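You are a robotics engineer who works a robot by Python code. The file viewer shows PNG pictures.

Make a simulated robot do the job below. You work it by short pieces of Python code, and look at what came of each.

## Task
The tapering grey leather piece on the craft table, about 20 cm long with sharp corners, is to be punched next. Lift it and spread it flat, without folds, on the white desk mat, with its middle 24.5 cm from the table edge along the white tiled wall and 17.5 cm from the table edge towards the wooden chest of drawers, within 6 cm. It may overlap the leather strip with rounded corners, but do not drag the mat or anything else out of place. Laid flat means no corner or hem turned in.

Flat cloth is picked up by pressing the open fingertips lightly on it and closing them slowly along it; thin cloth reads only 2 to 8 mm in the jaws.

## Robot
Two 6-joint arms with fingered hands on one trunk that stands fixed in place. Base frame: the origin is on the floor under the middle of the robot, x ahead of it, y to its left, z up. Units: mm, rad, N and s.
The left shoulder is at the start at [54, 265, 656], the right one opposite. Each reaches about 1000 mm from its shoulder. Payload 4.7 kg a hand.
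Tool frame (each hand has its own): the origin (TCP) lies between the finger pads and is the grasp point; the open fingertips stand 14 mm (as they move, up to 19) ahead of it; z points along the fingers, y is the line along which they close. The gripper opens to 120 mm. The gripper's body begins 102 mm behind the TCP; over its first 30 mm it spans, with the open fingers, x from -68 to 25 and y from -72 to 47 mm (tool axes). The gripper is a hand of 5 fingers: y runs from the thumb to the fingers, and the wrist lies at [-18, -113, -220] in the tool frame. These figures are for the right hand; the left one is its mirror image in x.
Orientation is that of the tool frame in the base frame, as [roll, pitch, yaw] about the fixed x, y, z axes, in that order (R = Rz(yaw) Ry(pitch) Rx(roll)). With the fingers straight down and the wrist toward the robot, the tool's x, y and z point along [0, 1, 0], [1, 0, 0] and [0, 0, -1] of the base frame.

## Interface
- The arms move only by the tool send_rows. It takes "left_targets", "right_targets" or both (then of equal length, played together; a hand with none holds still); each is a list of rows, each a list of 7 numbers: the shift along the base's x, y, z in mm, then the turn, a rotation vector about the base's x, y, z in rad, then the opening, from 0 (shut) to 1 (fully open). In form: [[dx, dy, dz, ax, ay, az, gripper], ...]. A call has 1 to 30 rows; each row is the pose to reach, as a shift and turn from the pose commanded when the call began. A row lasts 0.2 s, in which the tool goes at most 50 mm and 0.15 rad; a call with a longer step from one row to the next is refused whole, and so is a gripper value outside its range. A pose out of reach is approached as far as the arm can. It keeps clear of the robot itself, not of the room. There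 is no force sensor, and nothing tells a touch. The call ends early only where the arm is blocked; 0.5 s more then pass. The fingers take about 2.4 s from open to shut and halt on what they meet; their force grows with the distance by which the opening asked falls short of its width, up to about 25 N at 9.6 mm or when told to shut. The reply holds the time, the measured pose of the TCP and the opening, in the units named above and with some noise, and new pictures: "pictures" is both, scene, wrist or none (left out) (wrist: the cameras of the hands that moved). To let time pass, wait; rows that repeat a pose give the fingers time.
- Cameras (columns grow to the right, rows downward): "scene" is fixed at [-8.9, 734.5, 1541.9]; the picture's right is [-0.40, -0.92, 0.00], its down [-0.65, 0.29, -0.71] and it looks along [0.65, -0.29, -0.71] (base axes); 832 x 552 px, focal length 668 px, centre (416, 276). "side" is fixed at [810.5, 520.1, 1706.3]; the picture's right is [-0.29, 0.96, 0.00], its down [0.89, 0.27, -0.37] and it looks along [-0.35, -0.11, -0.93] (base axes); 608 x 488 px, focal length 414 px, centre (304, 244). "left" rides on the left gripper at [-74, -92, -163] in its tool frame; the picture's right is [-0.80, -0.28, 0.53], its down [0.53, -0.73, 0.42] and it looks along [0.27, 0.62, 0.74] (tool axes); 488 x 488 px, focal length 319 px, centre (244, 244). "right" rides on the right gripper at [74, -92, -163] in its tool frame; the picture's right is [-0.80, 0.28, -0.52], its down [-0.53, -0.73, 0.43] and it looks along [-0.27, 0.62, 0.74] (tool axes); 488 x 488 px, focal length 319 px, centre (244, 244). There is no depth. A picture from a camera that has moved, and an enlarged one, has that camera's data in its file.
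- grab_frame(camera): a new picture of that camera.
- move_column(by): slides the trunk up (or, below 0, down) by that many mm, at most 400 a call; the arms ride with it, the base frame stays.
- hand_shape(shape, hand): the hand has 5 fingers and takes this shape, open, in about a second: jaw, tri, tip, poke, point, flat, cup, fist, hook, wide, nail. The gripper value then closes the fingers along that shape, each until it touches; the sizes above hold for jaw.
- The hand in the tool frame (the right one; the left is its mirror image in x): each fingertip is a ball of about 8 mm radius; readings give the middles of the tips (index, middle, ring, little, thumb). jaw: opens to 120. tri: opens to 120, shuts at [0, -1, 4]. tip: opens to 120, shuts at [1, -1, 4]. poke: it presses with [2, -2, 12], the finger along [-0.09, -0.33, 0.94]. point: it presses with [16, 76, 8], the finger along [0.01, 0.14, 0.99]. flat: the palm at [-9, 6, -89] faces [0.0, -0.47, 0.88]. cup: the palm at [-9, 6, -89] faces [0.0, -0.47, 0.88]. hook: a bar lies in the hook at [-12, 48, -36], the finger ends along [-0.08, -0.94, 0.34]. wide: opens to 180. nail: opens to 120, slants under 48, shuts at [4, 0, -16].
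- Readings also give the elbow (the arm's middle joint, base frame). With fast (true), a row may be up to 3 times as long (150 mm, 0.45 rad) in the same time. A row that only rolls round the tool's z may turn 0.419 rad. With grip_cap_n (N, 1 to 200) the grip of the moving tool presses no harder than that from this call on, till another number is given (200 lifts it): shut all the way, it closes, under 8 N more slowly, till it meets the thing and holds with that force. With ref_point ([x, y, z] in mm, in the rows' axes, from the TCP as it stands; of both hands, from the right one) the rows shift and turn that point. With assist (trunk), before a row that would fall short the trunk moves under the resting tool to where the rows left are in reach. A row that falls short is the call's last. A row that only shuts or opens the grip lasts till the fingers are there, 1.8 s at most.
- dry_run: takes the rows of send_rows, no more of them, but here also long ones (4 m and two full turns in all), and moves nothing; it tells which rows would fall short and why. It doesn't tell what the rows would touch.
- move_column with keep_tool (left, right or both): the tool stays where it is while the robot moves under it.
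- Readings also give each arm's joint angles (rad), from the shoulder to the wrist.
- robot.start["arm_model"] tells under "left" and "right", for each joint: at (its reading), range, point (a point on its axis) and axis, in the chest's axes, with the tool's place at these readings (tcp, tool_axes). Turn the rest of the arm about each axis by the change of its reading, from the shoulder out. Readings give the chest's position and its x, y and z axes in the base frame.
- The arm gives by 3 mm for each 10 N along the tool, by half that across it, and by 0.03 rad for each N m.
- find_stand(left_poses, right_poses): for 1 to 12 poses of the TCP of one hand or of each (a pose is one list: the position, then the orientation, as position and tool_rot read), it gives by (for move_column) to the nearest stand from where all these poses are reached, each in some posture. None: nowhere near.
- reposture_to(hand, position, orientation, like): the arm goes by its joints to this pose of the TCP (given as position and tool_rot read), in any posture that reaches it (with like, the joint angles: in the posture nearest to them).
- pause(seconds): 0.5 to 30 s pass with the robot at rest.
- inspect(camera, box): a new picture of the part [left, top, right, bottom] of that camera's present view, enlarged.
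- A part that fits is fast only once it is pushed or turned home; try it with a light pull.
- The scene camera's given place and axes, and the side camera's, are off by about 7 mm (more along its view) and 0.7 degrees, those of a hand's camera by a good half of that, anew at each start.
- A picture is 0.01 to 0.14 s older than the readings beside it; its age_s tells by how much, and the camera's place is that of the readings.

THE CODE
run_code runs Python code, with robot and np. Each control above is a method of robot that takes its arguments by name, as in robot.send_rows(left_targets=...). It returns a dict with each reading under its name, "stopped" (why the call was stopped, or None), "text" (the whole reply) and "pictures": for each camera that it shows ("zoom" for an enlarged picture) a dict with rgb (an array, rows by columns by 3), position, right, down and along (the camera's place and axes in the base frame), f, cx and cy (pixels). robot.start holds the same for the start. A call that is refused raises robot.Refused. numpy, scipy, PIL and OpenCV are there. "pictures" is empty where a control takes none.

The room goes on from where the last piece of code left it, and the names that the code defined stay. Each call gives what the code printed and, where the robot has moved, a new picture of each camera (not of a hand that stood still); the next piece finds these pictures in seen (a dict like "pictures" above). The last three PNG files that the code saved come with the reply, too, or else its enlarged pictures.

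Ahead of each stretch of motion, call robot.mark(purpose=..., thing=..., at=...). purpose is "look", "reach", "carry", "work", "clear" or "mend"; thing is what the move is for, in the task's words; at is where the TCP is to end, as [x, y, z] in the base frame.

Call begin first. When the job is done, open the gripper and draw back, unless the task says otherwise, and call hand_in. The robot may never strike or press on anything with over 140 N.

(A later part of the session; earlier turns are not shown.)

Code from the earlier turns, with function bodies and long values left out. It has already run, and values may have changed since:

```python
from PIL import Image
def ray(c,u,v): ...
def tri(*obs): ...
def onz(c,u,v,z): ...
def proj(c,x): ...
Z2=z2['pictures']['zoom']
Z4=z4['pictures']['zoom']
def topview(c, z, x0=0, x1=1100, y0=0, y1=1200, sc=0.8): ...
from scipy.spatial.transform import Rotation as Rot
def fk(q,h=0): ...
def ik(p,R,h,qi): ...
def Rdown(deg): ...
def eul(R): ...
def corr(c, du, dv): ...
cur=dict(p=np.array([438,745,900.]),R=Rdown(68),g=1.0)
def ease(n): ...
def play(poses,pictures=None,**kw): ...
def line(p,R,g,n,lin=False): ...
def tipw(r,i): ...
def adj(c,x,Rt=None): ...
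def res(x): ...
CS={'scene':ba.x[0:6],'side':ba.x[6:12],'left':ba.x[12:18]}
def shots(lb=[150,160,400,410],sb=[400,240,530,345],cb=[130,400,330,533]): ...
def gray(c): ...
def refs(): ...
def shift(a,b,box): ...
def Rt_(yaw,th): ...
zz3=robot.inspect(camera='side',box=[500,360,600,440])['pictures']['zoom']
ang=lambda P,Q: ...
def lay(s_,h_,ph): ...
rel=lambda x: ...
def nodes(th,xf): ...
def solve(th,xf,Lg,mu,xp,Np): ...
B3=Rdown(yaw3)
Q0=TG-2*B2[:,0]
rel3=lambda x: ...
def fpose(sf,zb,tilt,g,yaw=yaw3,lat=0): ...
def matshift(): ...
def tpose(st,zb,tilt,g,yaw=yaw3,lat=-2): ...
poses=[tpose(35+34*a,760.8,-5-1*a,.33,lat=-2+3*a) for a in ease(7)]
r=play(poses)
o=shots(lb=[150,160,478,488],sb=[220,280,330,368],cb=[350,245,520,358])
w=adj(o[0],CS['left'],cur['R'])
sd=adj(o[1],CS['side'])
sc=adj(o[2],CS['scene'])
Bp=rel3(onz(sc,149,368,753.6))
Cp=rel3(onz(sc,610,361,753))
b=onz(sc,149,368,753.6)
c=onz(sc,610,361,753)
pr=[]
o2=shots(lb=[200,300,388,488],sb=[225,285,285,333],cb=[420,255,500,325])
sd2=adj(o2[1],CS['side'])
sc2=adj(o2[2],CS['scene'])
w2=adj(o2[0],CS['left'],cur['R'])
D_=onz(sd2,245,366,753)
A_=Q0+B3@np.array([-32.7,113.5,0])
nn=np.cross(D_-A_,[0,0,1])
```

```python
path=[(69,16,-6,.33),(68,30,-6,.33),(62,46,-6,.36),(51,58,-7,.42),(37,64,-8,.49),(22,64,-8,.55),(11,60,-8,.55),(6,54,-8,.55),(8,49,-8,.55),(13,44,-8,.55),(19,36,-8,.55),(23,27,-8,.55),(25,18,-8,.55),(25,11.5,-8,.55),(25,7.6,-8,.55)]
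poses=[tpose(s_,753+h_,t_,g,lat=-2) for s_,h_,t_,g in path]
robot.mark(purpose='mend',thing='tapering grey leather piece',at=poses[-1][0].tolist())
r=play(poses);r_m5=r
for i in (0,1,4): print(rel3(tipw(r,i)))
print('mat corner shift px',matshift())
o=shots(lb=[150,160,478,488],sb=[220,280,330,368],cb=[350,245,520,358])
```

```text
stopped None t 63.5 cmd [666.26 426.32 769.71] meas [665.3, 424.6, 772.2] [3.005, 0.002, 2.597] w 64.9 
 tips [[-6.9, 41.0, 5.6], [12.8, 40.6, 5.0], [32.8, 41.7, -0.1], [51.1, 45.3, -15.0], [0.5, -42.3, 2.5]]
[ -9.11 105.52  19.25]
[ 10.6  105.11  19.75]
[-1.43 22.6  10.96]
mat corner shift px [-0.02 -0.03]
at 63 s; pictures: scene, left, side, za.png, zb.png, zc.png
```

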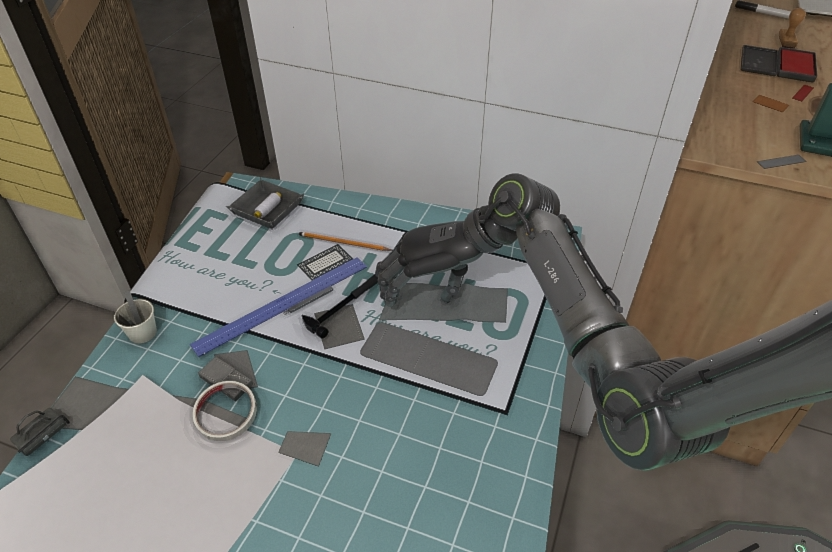

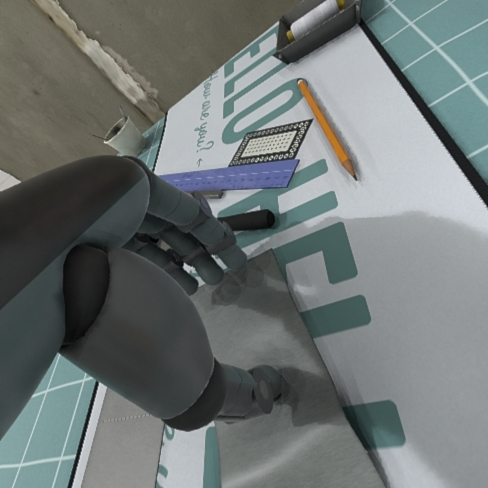

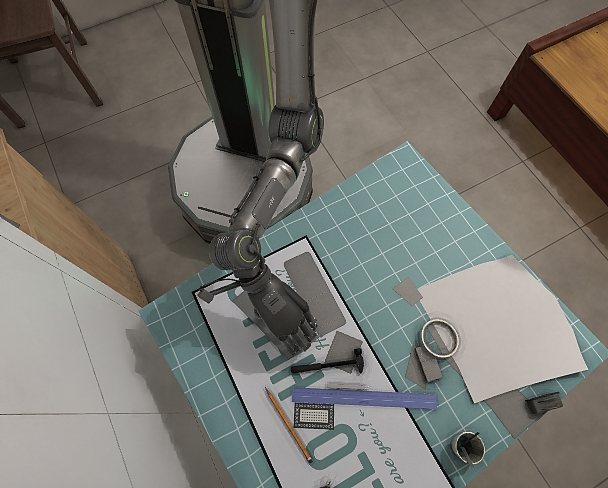

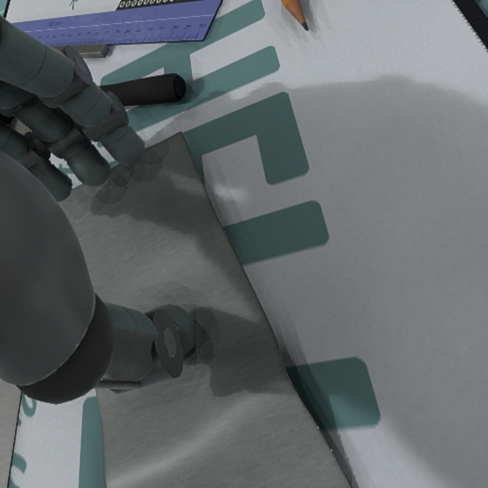

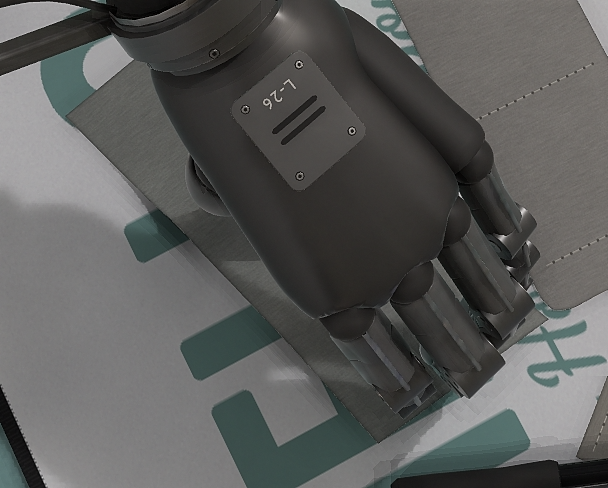

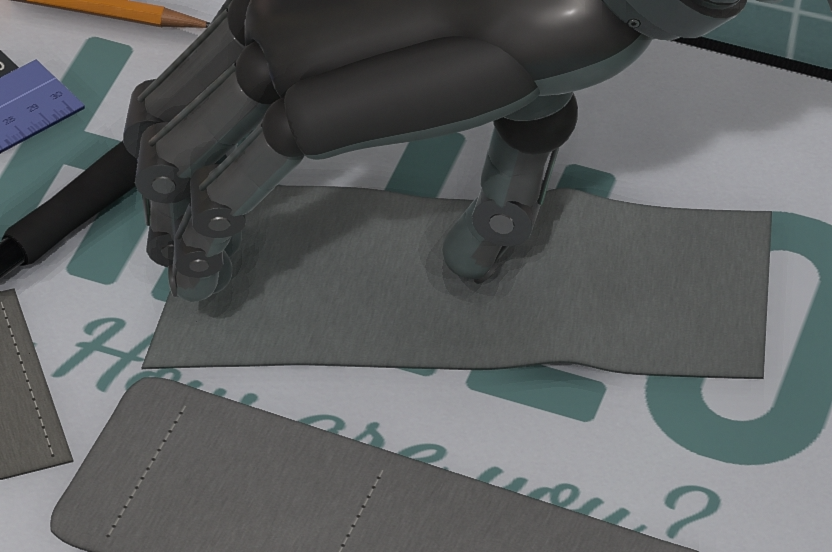

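```python
path=[(25,13,-8,.55),(23,22,-8,.55),(15,33,-8,.55),(1,43,-8,.55),(-16,50,-8,.55),(-31,54,-8,.55),(-40,55,-8,.55)]
poses=[tpose(s_,753+h_,t_,g,lat=-2) for s_,h_,t_,g in path]
robot.mark(purpose='clear',thing='tapering grey leather piece',at=poses[-1][0].tolist())
r=play(poses);r_m6=r
o=shots(lb=[150,140,450,440],sb=[220,280,330,368],cb=[365,255,525,361])
```

```text
stopped None t 65.4 cmd [632.78 370.6  817.11] meas [632.8, 370.4, 817.1] [3.003, 0.0, 2.598] w 65.1 
 tips [[-6.9, 41.0, 5.6], [12.8, 40.6, 5.0], [32.8, 41.7, -0.1], [51.1, 45.3, -15.0], [-0.2, -42.5, 3.1]]
at 65 s; pictures: scene, left, side, za.png, zb.png, zc.png
```

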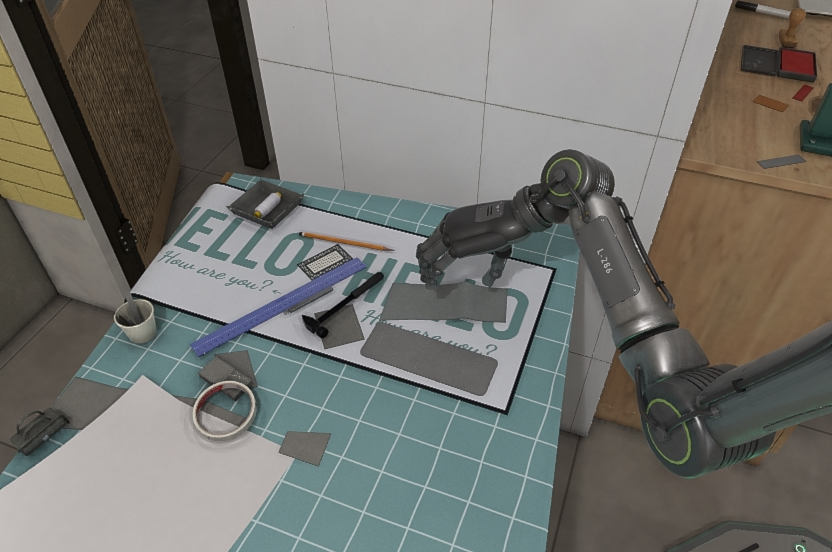

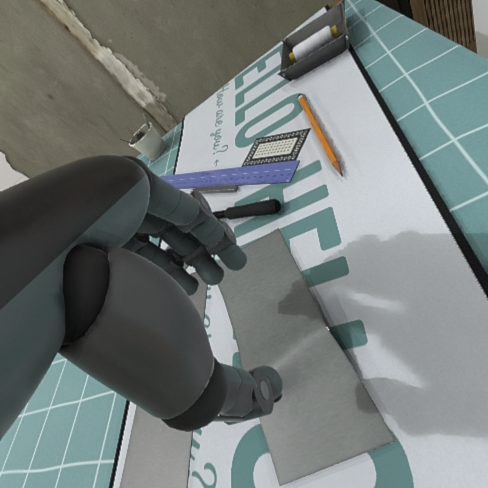

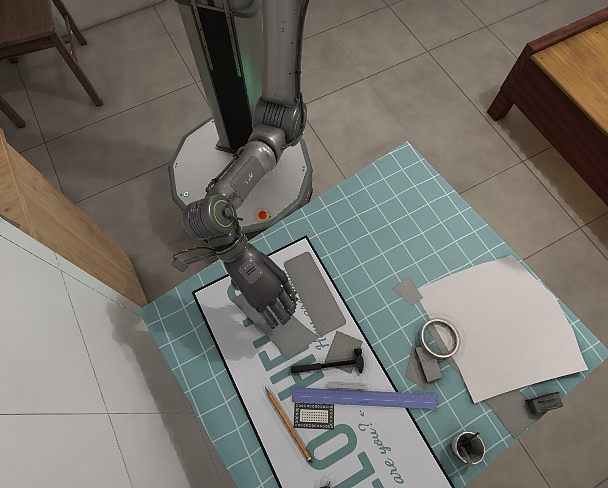

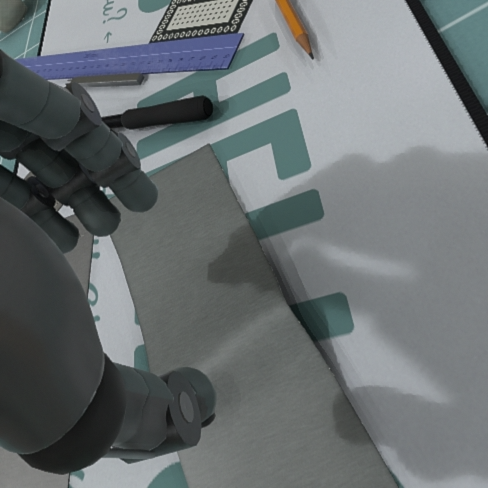

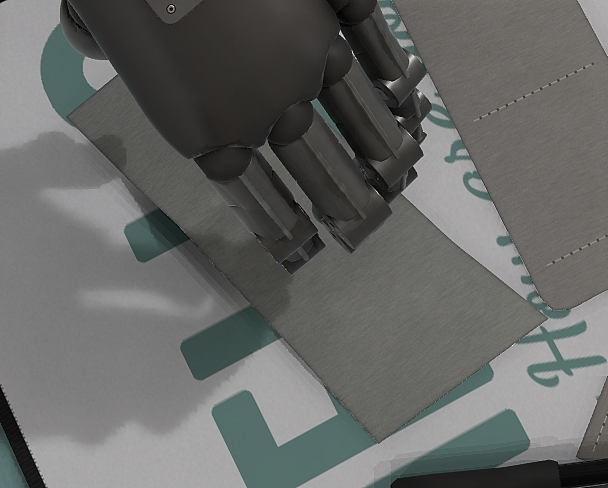

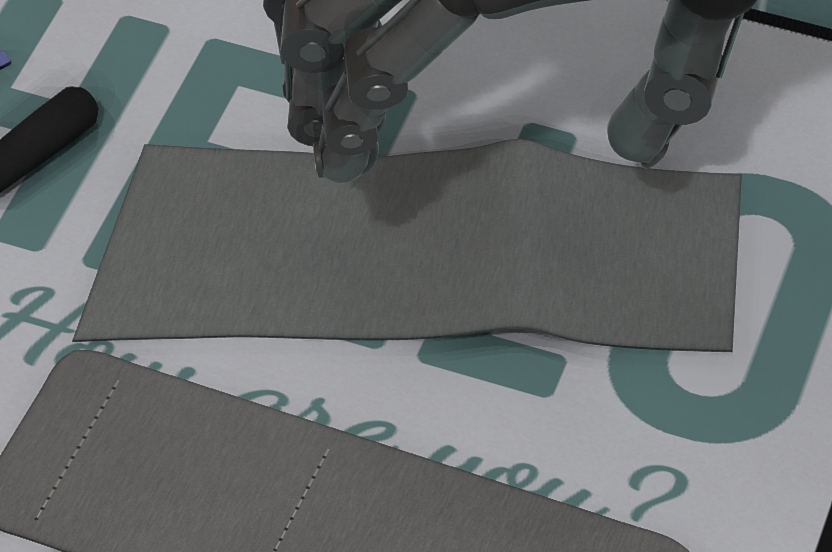

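```python
sc=adj(o[2],CS['scene'])
cor=[onz(sc,*uv,753.6) for uv in [(145,144),(73,341),(732,351),(741,174)]]
for c in cor:print(rel3(c))
print('middle',rel3(np.mean(cor,0)),'edges',[round(np.linalg.norm(cor[i]-cor[(i+1)%4]),1) for i in range(4)])
for (a,b,pts) in ((cor[0],cor[3],[(300,152),(400,154),(460,149),(520,139),(570,153),(620,166),(680,171)]),(cor[1],cor[2],[(240,337),(400,338),(460,335),(520,329),(570,339),(620,346),(680,349)])):
    nn=np.cross(b-a,[0,0,1])
    for uv in pts:
        p,d=ray(sc,*uv);x=p+d*((a-p)@nn)/(d@nn);print(rel3(x).round(1),end=' ')
    print()
```

```text
[-33.43 116.72   0.6 ]
[ 51.81 126.07   0.6 ]
[ 32.46 -71.81   0.6 ]
[-42.27 -72.52   0.6 ]
middle [ 2.14 24.61  0.6 ] edges [np.float64(85.8), np.float64(198.8), np.float64(74.7), np.float64(189.5)]
[-35.7  67.1   0.5] [-37.2  35.3   1.9] [-38.1  16.4   5.5] [-39.   -2.3  11.4] [-39.7 -18.3   6.2] [-40.5 -34.4   1.5] [-41.4 -53.3   0.6] 
[46.9 75.7  3.6] [42.2 27.7  4.2] [40.4  9.8  6. ] [38.7 -8.   9.1] [ 37.2 -23.1   4.9] [ 35.7 -38.2   2.1] [ 34.  -56.2   1.2]
at 65 s; pictures: none, as the robot has not moved
```

```python
path=[(-42,48,-8),(-46,35,-8),(-49,22,-8),(-50,13,-8),(-50,9,-8),(-50,7.8,-8),(-53,7.8,-8),(-59,7.8,-8),(-66,7.8,-8),(-72,7.8,-8),(-76,7.8,-8),(-77,8.5,-8),(-77,14,-8),(-80,26,-8),(-86,42,-8),(-92,54,-8),(-95,58,-8)]
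poses=[tpose(s_,753+h_,t_,.55,lat=-4) for s_,h_,t_ in path]
robot.mark(purpose='work',thing='tapering grey leather piece',at=poses[10][0].tolist())
r=play(poses);r_m7=r
print('mat corner shift px',matshift())
o=shots(lb=[150,120,450,420],sb=[215,265,335,361],cb=[380,255,540,361])
```

```text
stopped None t 69.2 cmd [606.17 322.43 820.11] meas [606.0, 322.7, 820.4] [3.003, 0.0, 2.598] w 65.6 
 tips [[-6.9, 41.0, 5.6], [12.8, 40.6, 5.0], [32.8, 41.7, -0.1], [51.1, 45.3, -15.0], [-0.3, -42.1, 3.8]]
mat corner shift px [-0. -0.]
at 69 s; pictures: scene, left, side, za.png, zb.png, zc.png
```

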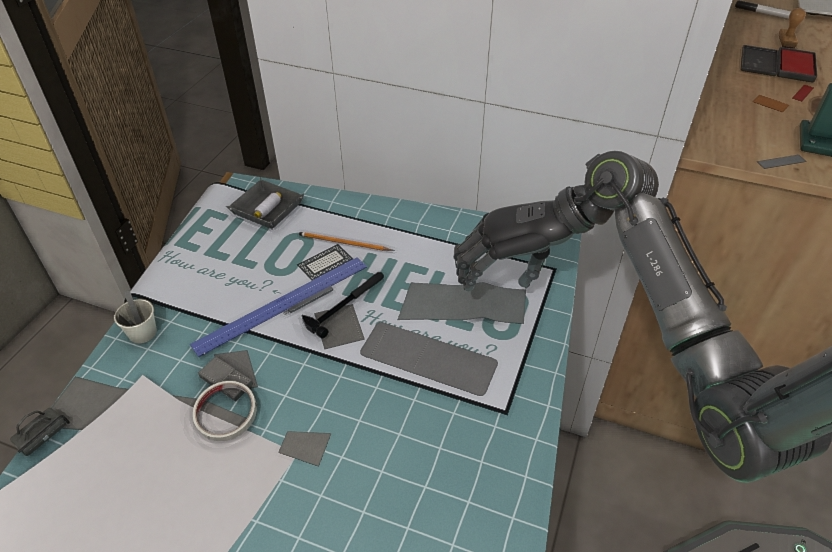

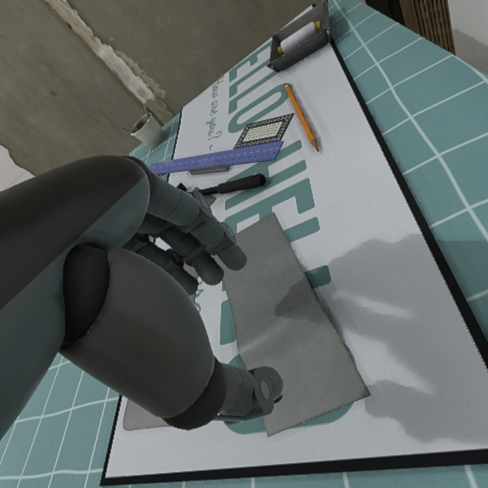

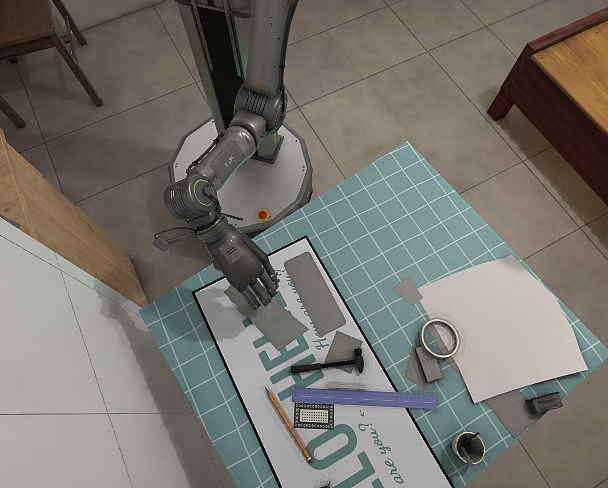

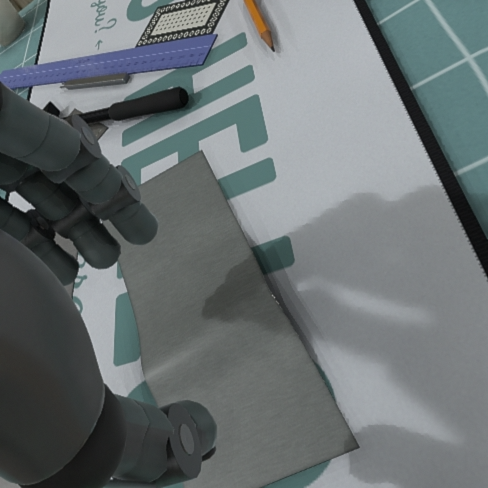

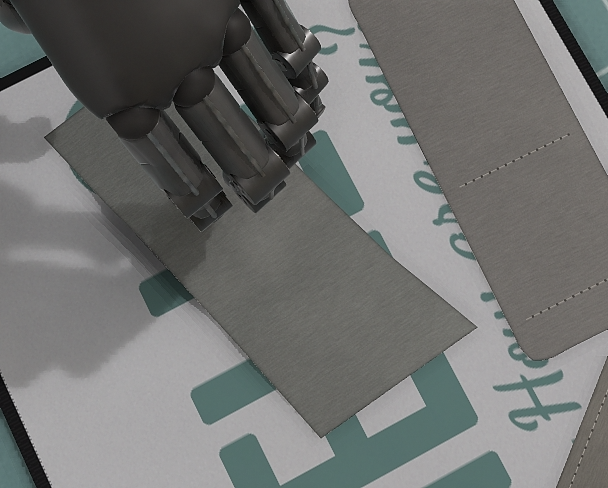

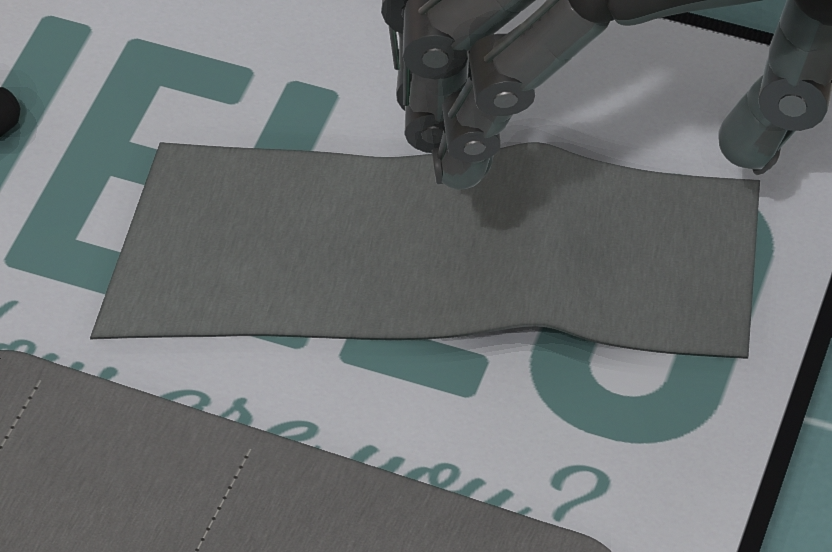

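```python
def ripple(show=True):
    z=robot.inspect(camera='scene',box=[390,262,540,361])['pictures']['zoom'];Image.fromarray(z['rgb']).save('zc.png');return z
sc=adj(o[2],CS['scene'])
cor=[onz(sc,*uv,753.6) for uv in [(160,142),(91,338),(748,357),(759,181)]]
for c in cor:print(rel3(c))
print('middle',rel3(np.mean(cor,0)),'edges',[round(float(np.linalg.norm(cor[i]-cor[(i+1)%4])),1) for i in range(4)])
for (a,b,pts) in ((cor[0],cor[3],[(300,151),(400,157),(500,146),(535,142),(580,155),(620,167),(680,176)]),(cor[1],cor[2],[(240,335),(400,338),(480,333),(540,325),(580,336),(620,346),(680,353)])):
    nn=np.cross(b-a,[0,0,1])
    for uv in pts:
        p,d=ray(sc,*uv);x=p+d*((a-p)@nn)/(d@nn);print(rel3(x).round(1),end=' ')
    print()
o=shots(lb=[220,260,390,430],sb=[220,275,300,339],cb=[450,275,530,328])
```

```text
[-37.79  87.33   0.6 ]
[47.21 97.39  0.6 ]
[ 31.54 -99.92   0.6 ]
[ -42.72 -102.66    0.6 ]
middle [-0.44 -4.46  0.6 ] edges [85.6, 197.9, 74.3, 190.1]
[-39.   42.5   0.7] [-39.8  10.6   0.9] [-40.6 -20.6   8.8] [-40.9 -31.5  11.6] [-41.2 -45.9   7.1] [-41.6 -58.8   2.8] [-42.1 -77.9   0.5] 
[43.6 52.4  3.9] [39.8  4.4  4.7] [ 37.9 -19.4   8. ] [ 36.5 -37.   12.4] [ 35.6 -49.2   7.9] [ 34.6 -61.4   3.9] [ 33.2 -79.5   1.5]
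at 69 s; pictures: za.png, zb.png, zc.png
```

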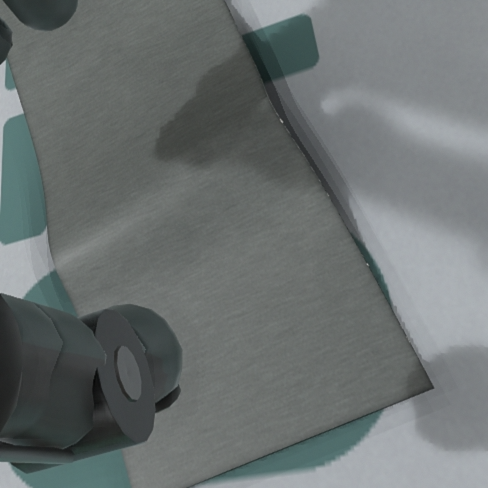

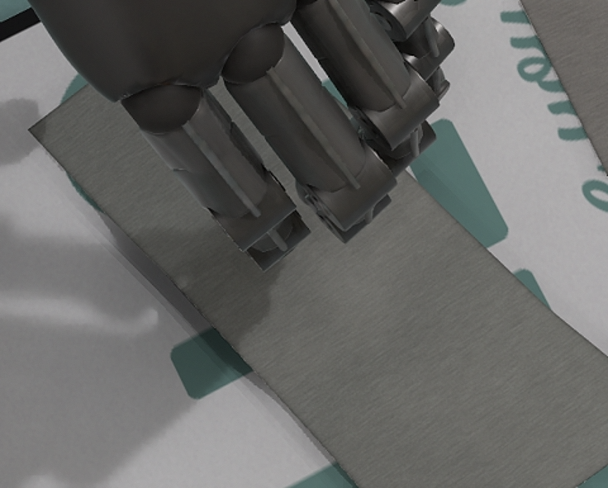

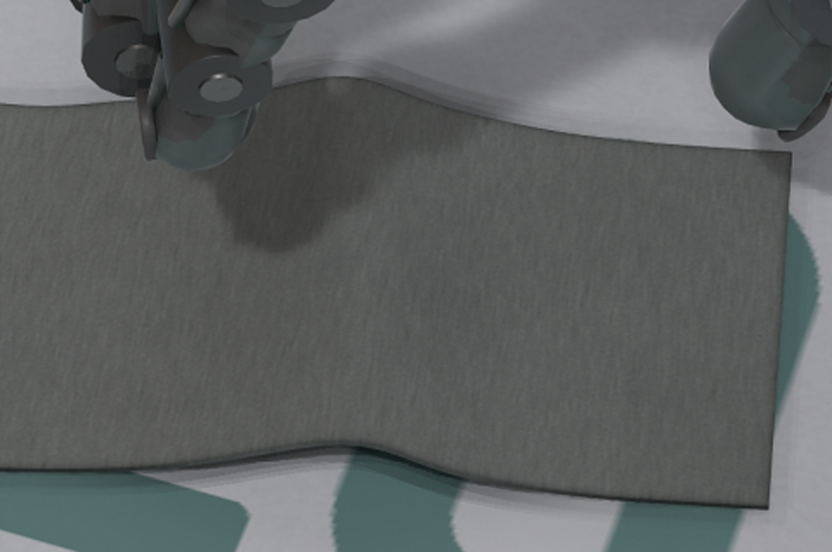

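```python
path=[(-13,63,-7),(-20,50,-4),(-28,36,0),(-33,24,3),(-34,15,4),(-34,9.5,4),(-34,6.2,4),(-34,6,4),(-34,6,4)]
poses=[fpose(s_,753+h_,t_,.55,lat=-5) for s_,h_,t_ in path]
robot.mark(purpose='work',thing='tapering grey leather piece',at=poses[-1][0].tolist())
r=play(poses);r_m8=r
for i in (0,1,4): print(rel3(tipw(r,i)))
o=shots(lb=[180,190,400,410],sb=[215,265,335,361],cb=[380,255,540,361])
```

```text
stopped None t 71.3 cmd [598.69 302.21 766.88] meas [598.0, 302.0, 770.3] [-3.076, 0.001, 2.601] w 65.5 
 tips [[-6.9, 40.3, 5.2], [12.8, 40.9, 4.2], [32.8, 41.7, -0.1], [51.1, 45.3, -15.0], [-0.3, -42.1, 3.8]]
[-14.41 -35.71   9.48]
[  5.29 -35.06  10.42]
[  -7.84 -117.84   16.27]
at 71 s; pictures: scene, left, side, za.png, zb.png, zc.png
```

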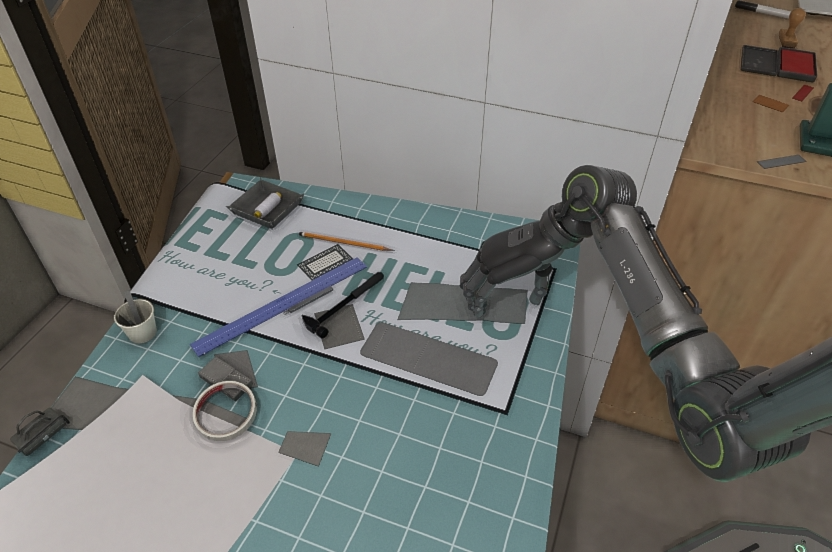

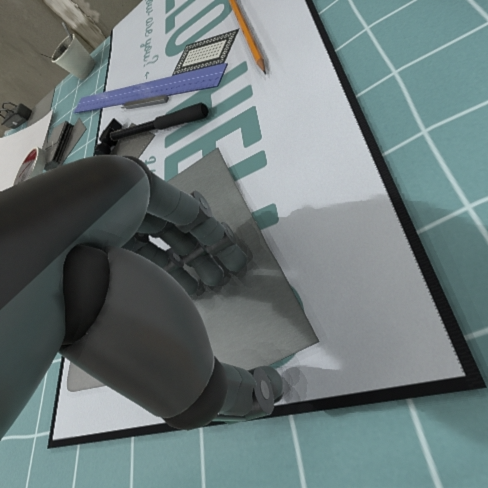

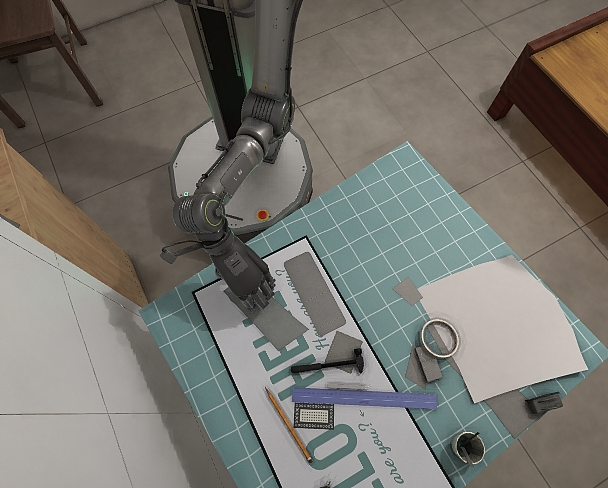

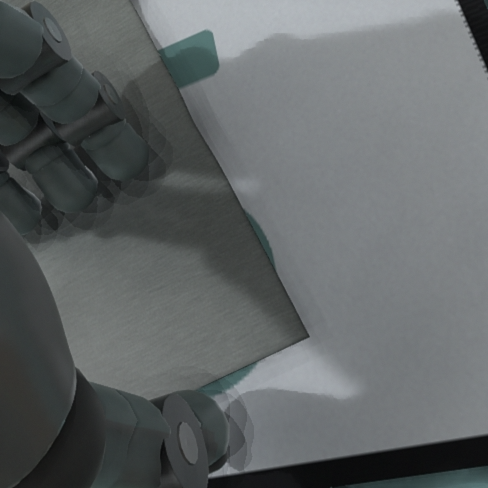

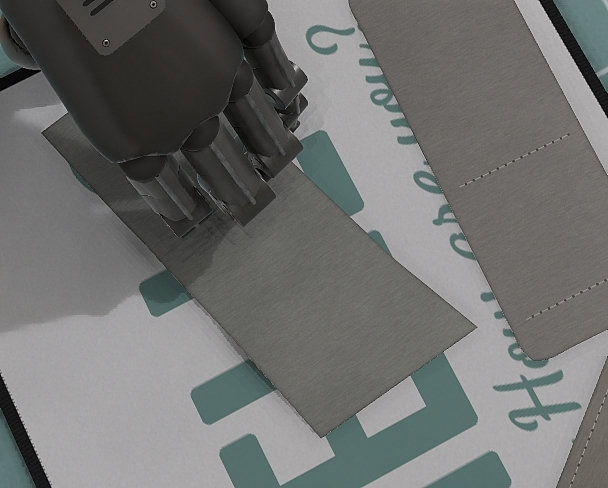

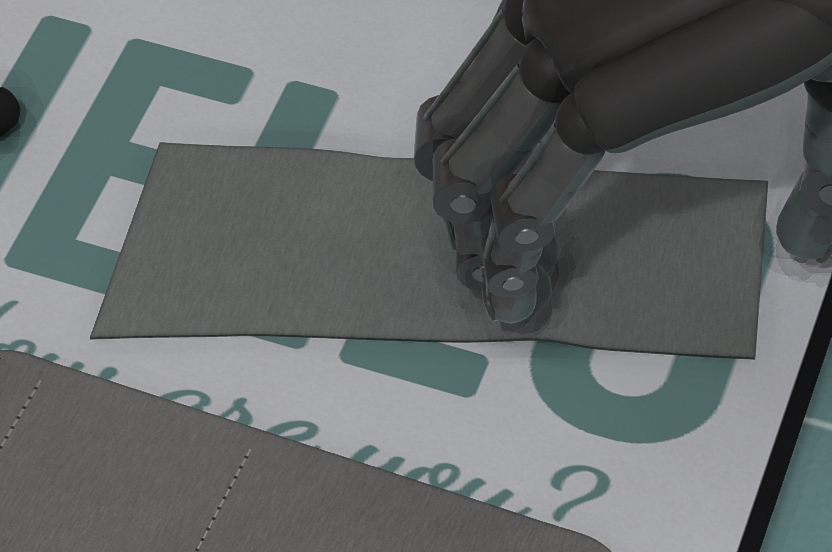

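```python
robot.pause(seconds=2.0)
path=[(-34,11,4),(-34,20,3),(-37,34,2),(-44,50,0),(-53,63,-2),(-60,70,-3)]
poses=[fpose(s_,753+h_,t_,.55,lat=-5) for s_,h_,t_ in path]
robot.mark(purpose='clear',thing='tapering grey leather piece',at=poses[-1][0].tolist())
r=play(poses);r_m9=r
o=shots(lb=[180,160,420,400],sb=[215,265,335,361],cb=[380,255,540,361])
```

```text
stopped None t 75.4 cmd [584.96 279.36 825.82] meas [585.9, 281.2, 824.3] [3.094, -0.001, 2.602] w 66.9 
 tips [[-7.4, 41.6, 4.9], [12.6, 41.7, 3.8], [32.8, 41.7, -0.1], [51.1, 45.3, -15.0], [-0.3, -42.1, 3.8]]
at 75 s; pictures: scene, left, side, za.png, zb.png, zc.png
```

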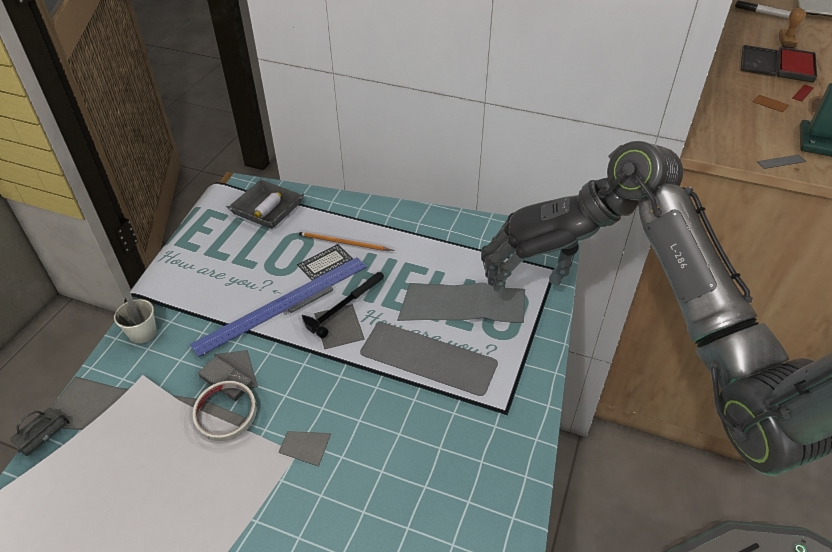

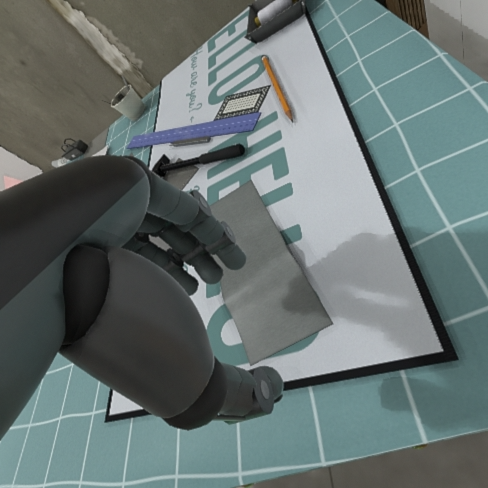

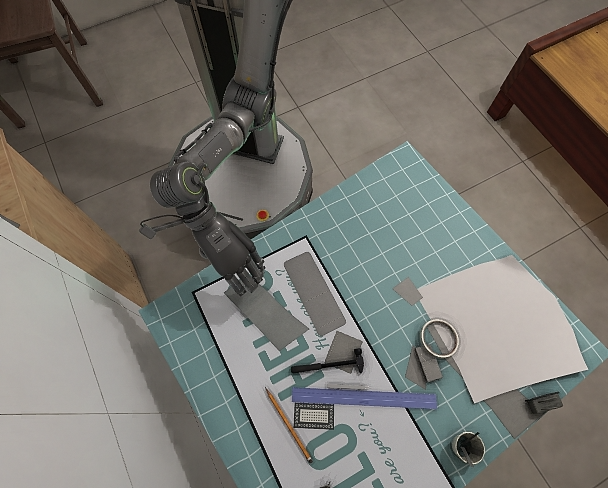

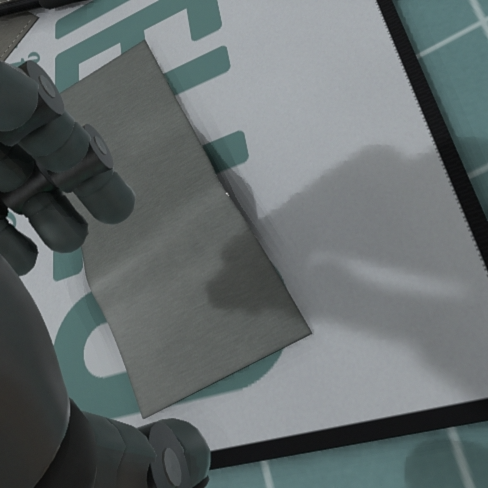

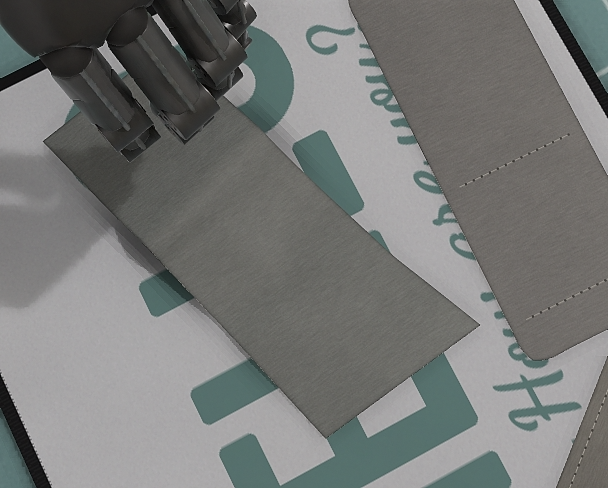

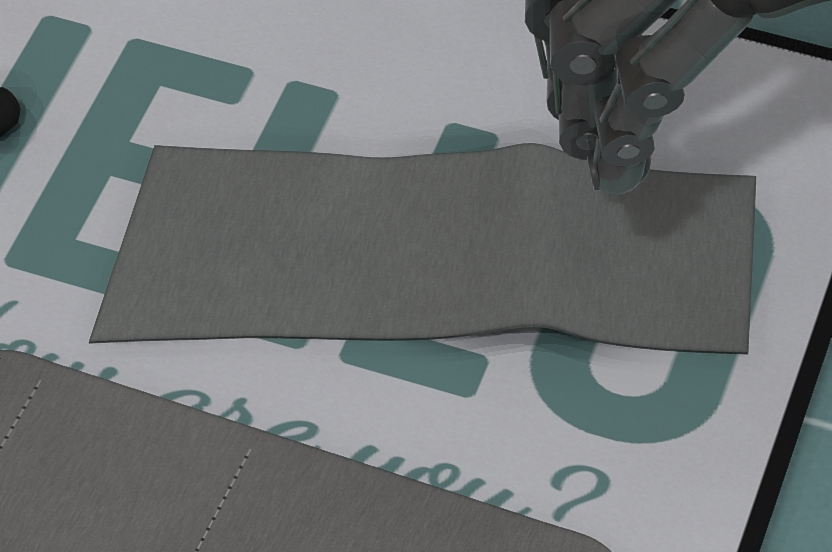

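```python
Pe=np.array([520,215,905.])
robot.mark(purpose='clear',thing='tapering grey leather piece',at=Pe.tolist())
r=play(line(Pe,Rt_(52,np.radians(-12)),1.0,7));r_e=r
za=robot.inspect(camera='side',box=[380,230,600,430])['pictures']['zoom']
Image.fromarray(np.hstack([Z2['rgb'],za['rgb']])).save('za.png')
zb=robot.inspect(camera='side',box=[120,200,380,410])['pictures']['zoom']
Image.fromarray(np.hstack([Z4['rgb'],zb['rgb']])).save('zb.png')
zc=robot.inspect(camera='scene',box=[330,200,630,450])['pictures']['zoom'];Image.fromarray(zc['rgb']).save('zc.png')
```

```text
stopped None t 76.0 cmd [520. 215. 905.] meas [585.9, 281.2, 824.2] [3.094, -0.001, 2.602] w 72.5 
 tips [[-7.3, 44.5, 4.2], [11.8, 44.5, 3.4], [32.6, 45.6, -0.5], [50.9, 48.0, -15.3], [0.0, -46.2, 3.5]]
at 76 s; pictures: scene, left, side, za.png, zb.png, zc.png
```

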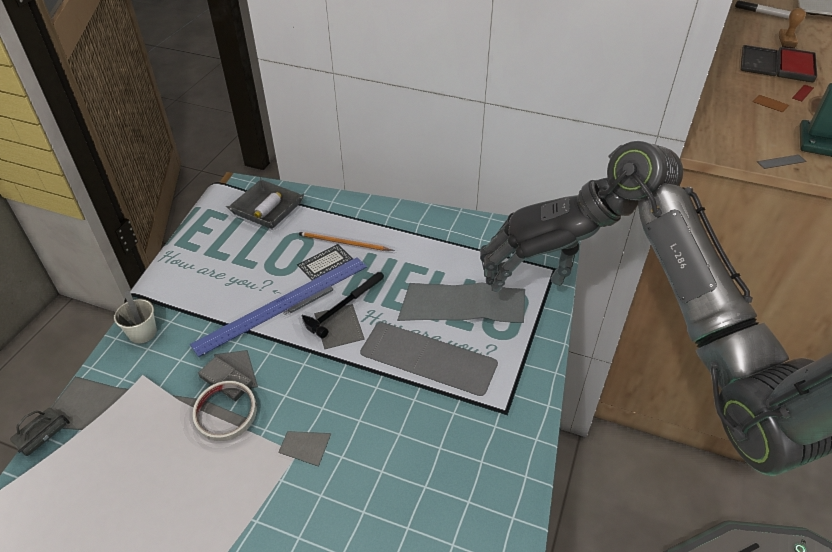

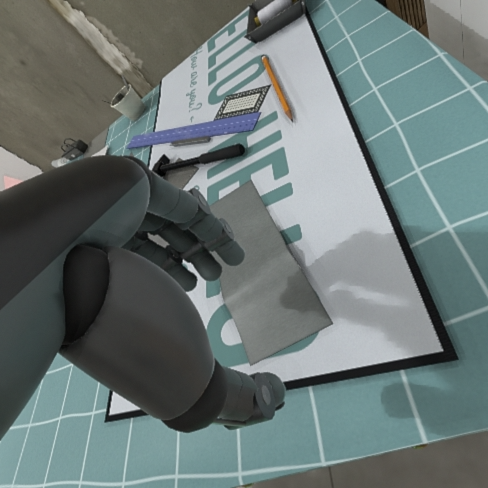

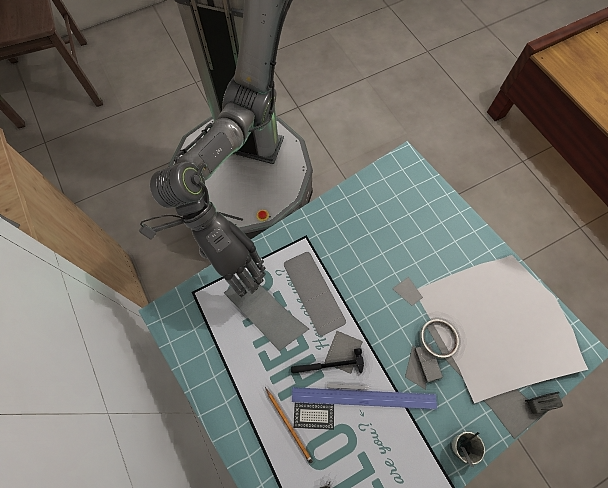

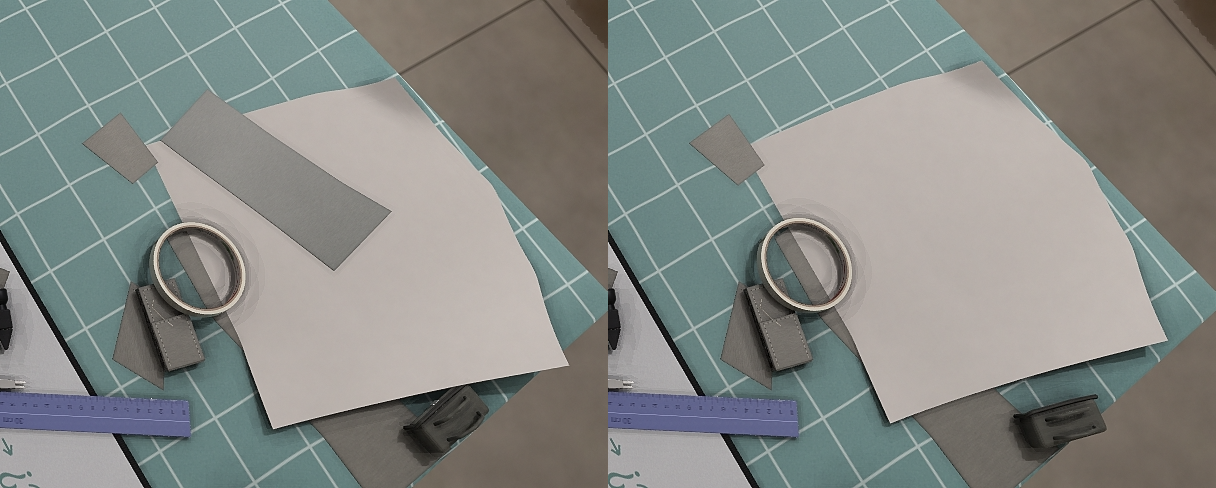

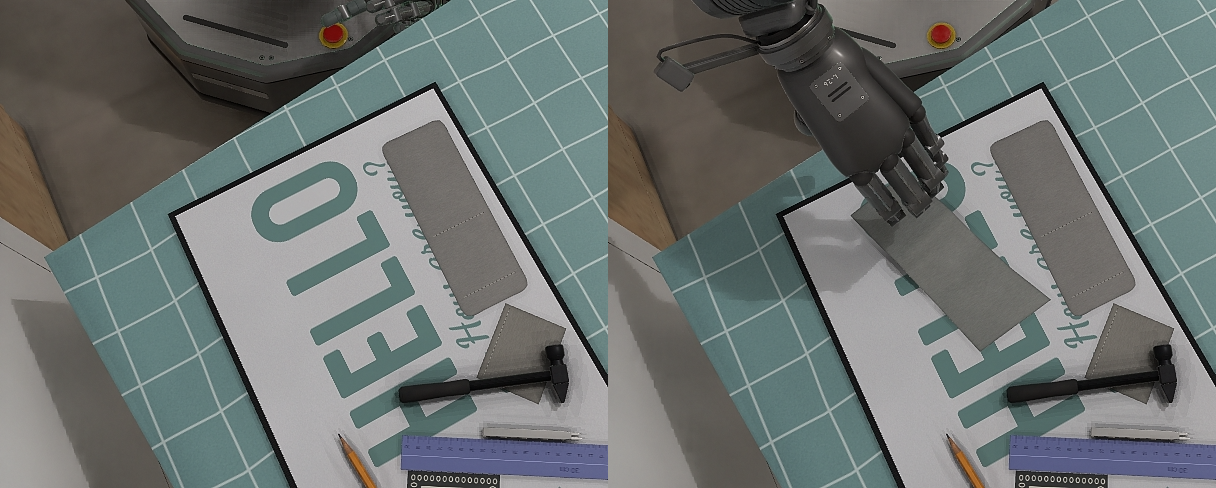

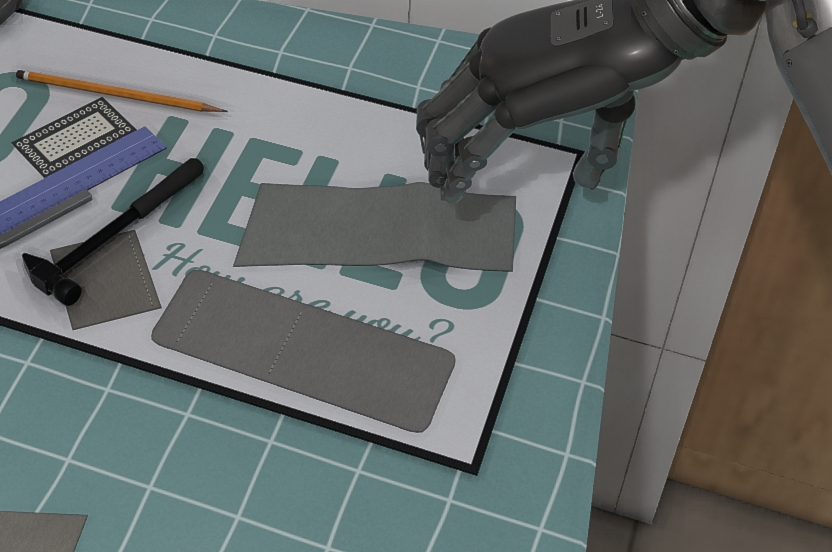

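```python
print(r['text'])
cur.update(p=np.array(r['left_position']),R=Rot.from_euler('xyz',r['left_tool_rot']).as_matrix(),g=.61)
def rows_of(poses): return [[*(np.array(p)-cur['p']).tolist(),*Rot.from_matrix(R@cur['R'].T).as_rotvec().tolist(),float(g)] for p,R,g in poses]
for Pe,yw,tl in (([520,215,905],52,-12),([560,340,920],50,-8),([530,380,920],52,-8)):
    print(Pe,robot.dry_run(left_targets=rows_of(line(np.array(Pe,float),Rt_(yw,np.radians(tl)),1.0,7)))['text'])
```

```text
time_s: 76.0
left_position: [585.9, 281.2, 824.2]
left_tool_rot: [3.094, -0.001, 2.602]
left_width: 72.5
left_shape: jaw
left_fingertips: [[-7.3, 44.5, 4.2], [11.8, 44.5, 3.4], [32.6, 45.6, -0.5], [50.9, 48.0, -15.3], [0.0, -46.2, 3.5]]
left_joint angles: [0.236, -0.145, 0.0, 1.805, -0.744, -1.628, 0.908]
left_elbow: [197.8, 198.6, 926.2]
left hand out of reach, approached as far as the arm can: row 1 (row 1: the arm would meet the robot's body; short by 6.0 mm and 0.017 rad)
right_position: [592.8, 12.4, 1745.5]
right_tool_rot: [-3.139, 0.001, 1.571]
right_width: 119.5
right_shape: jaw
right_fingertips: [[7.3, 68.1, 3.8], [-13.0, 68.4, 5.2], [-32.8, 69.0, 0.0], [-51.3, 67.1, -21.1], [-0.6, -68.6, 2.5]]
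right_joint angles: [2.508, 0.22, 0.0, 0.209, 0.286, -2.012, 0.389]
right_elbow: [309.2, -115.7, 1703.9]
left joints allow a turn about the tool's z of: [2.967, 0.0]
trunk travel left (down, up): [-807.0, 133.0]
chest position: [4.2, 1.3, 1329.7]
chest axes: [[1.0, 0.0, -0.0036], [0.0, 1.0, -0.0007], [0.0036, 0.0007, 1.0]]
[520, 215, 905] left hand would fall short: row 1, 2, 3, 4, 5, 6, 7 (row 1: the arm would meet the robot's body; short by 7.0 mm and 0.017 rad; no clear posture reaches the last pose from here; with assist the robot looks for a place from which the rows are in reach)
left fingertips at the last pose, as now bent (base frame): [[553.0, 246.0, 909.0], [537.0, 258.0, 910.0], [521.0, 270.0, 914.0], [507.0, 281.0, 929.0], [493.0, 180.0, 891.0]]
[560, 340, 920] every row is in reach
left fingertips at the last pose, as now bent (base frame): [[594.0, 370.0, 921.0], [579.0, 383.0, 922.0], [563.0, 395.0, 926.0], [550.0, 408.0, 941.0], [531.0, 306.0, 909.0]]
[530, 380, 920] every row is in reach
left fingertips at the last pose, as now bent (base frame): [[563.0, 411.0, 921.0], [547.0, 423.0, 922.0], [531.0, 435.0, 926.0], [518.0, 447.0, 941.0], [502.0, 345.0, 909.0]]
at 76 s; pictures: scene, side
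```

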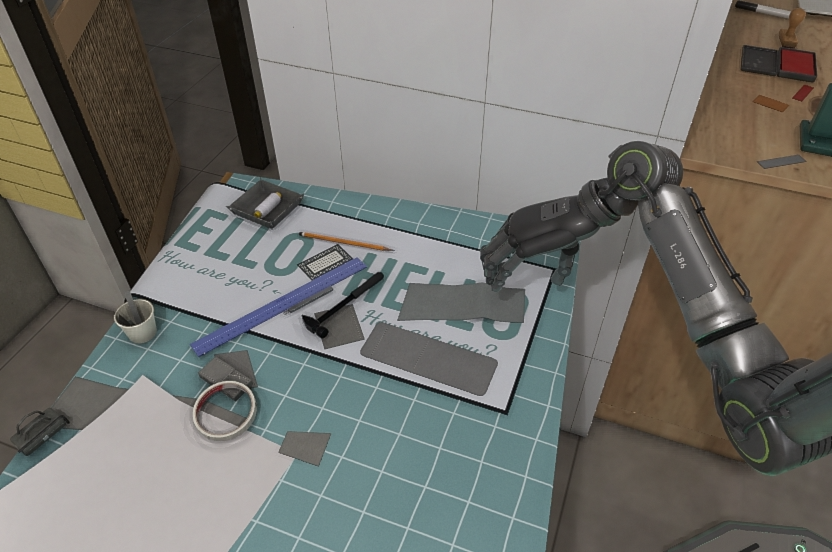

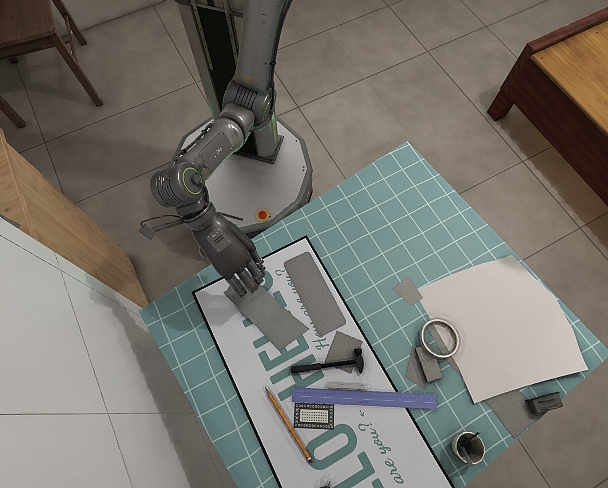

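```python
Pe=np.array([480,400,920.]);poses=line(Pe,Rt_(50,np.radians(-8)),1.0,8)
t=robot.dry_run(left_targets=rows_of(poses))['text'];print(t)
if t.startswith('every row'):
    robot.mark(purpose='clear',thing='tapering grey leather piece',at=Pe.tolist())
    r=play(poses)
zb=robot.inspect(camera='side',box=[200,255,340,367])['pictures']['zoom'];Image.fromarray(zb['rgb']).save('zb.png')
zc=robot.inspect(camera='scene',box=[380,255,540,361])['pictures']['zoom'];Image.fromarray(zc['rgb']).save('zc.png')
zd=robot.inspect(camera='side',box=[500,360,600,440])['pictures']['zoom']
Image.fromarray(np.hstack([zz3['rgb'],zd['rgb']])).save('za.png')
```

```text
every row is in reach
left fingertips at the last pose, as now bent (base frame): [[514.0, 430.0, 921.0], [499.0, 443.0, 922.0], [483.0, 455.0, 926.0], [470.0, 468.0, 941.0], [451.0, 366.0, 909.0]]
stopped None t 78.1 cmd [480. 400. 920.] meas [478.4, 399.3, 919.9] [3.004, 0.003, 2.44] w 113.4 
 tips [[-7.4, 68.0, 4.0], [12.9, 67.6, 4.3], [33.2, 69.4, 1.9], [50.9, 67.1, -21.9], [0.0, -68.6, 2.5]]
at 79 s; pictures: scene, left, side, zb.png, zc.png, za.png
```

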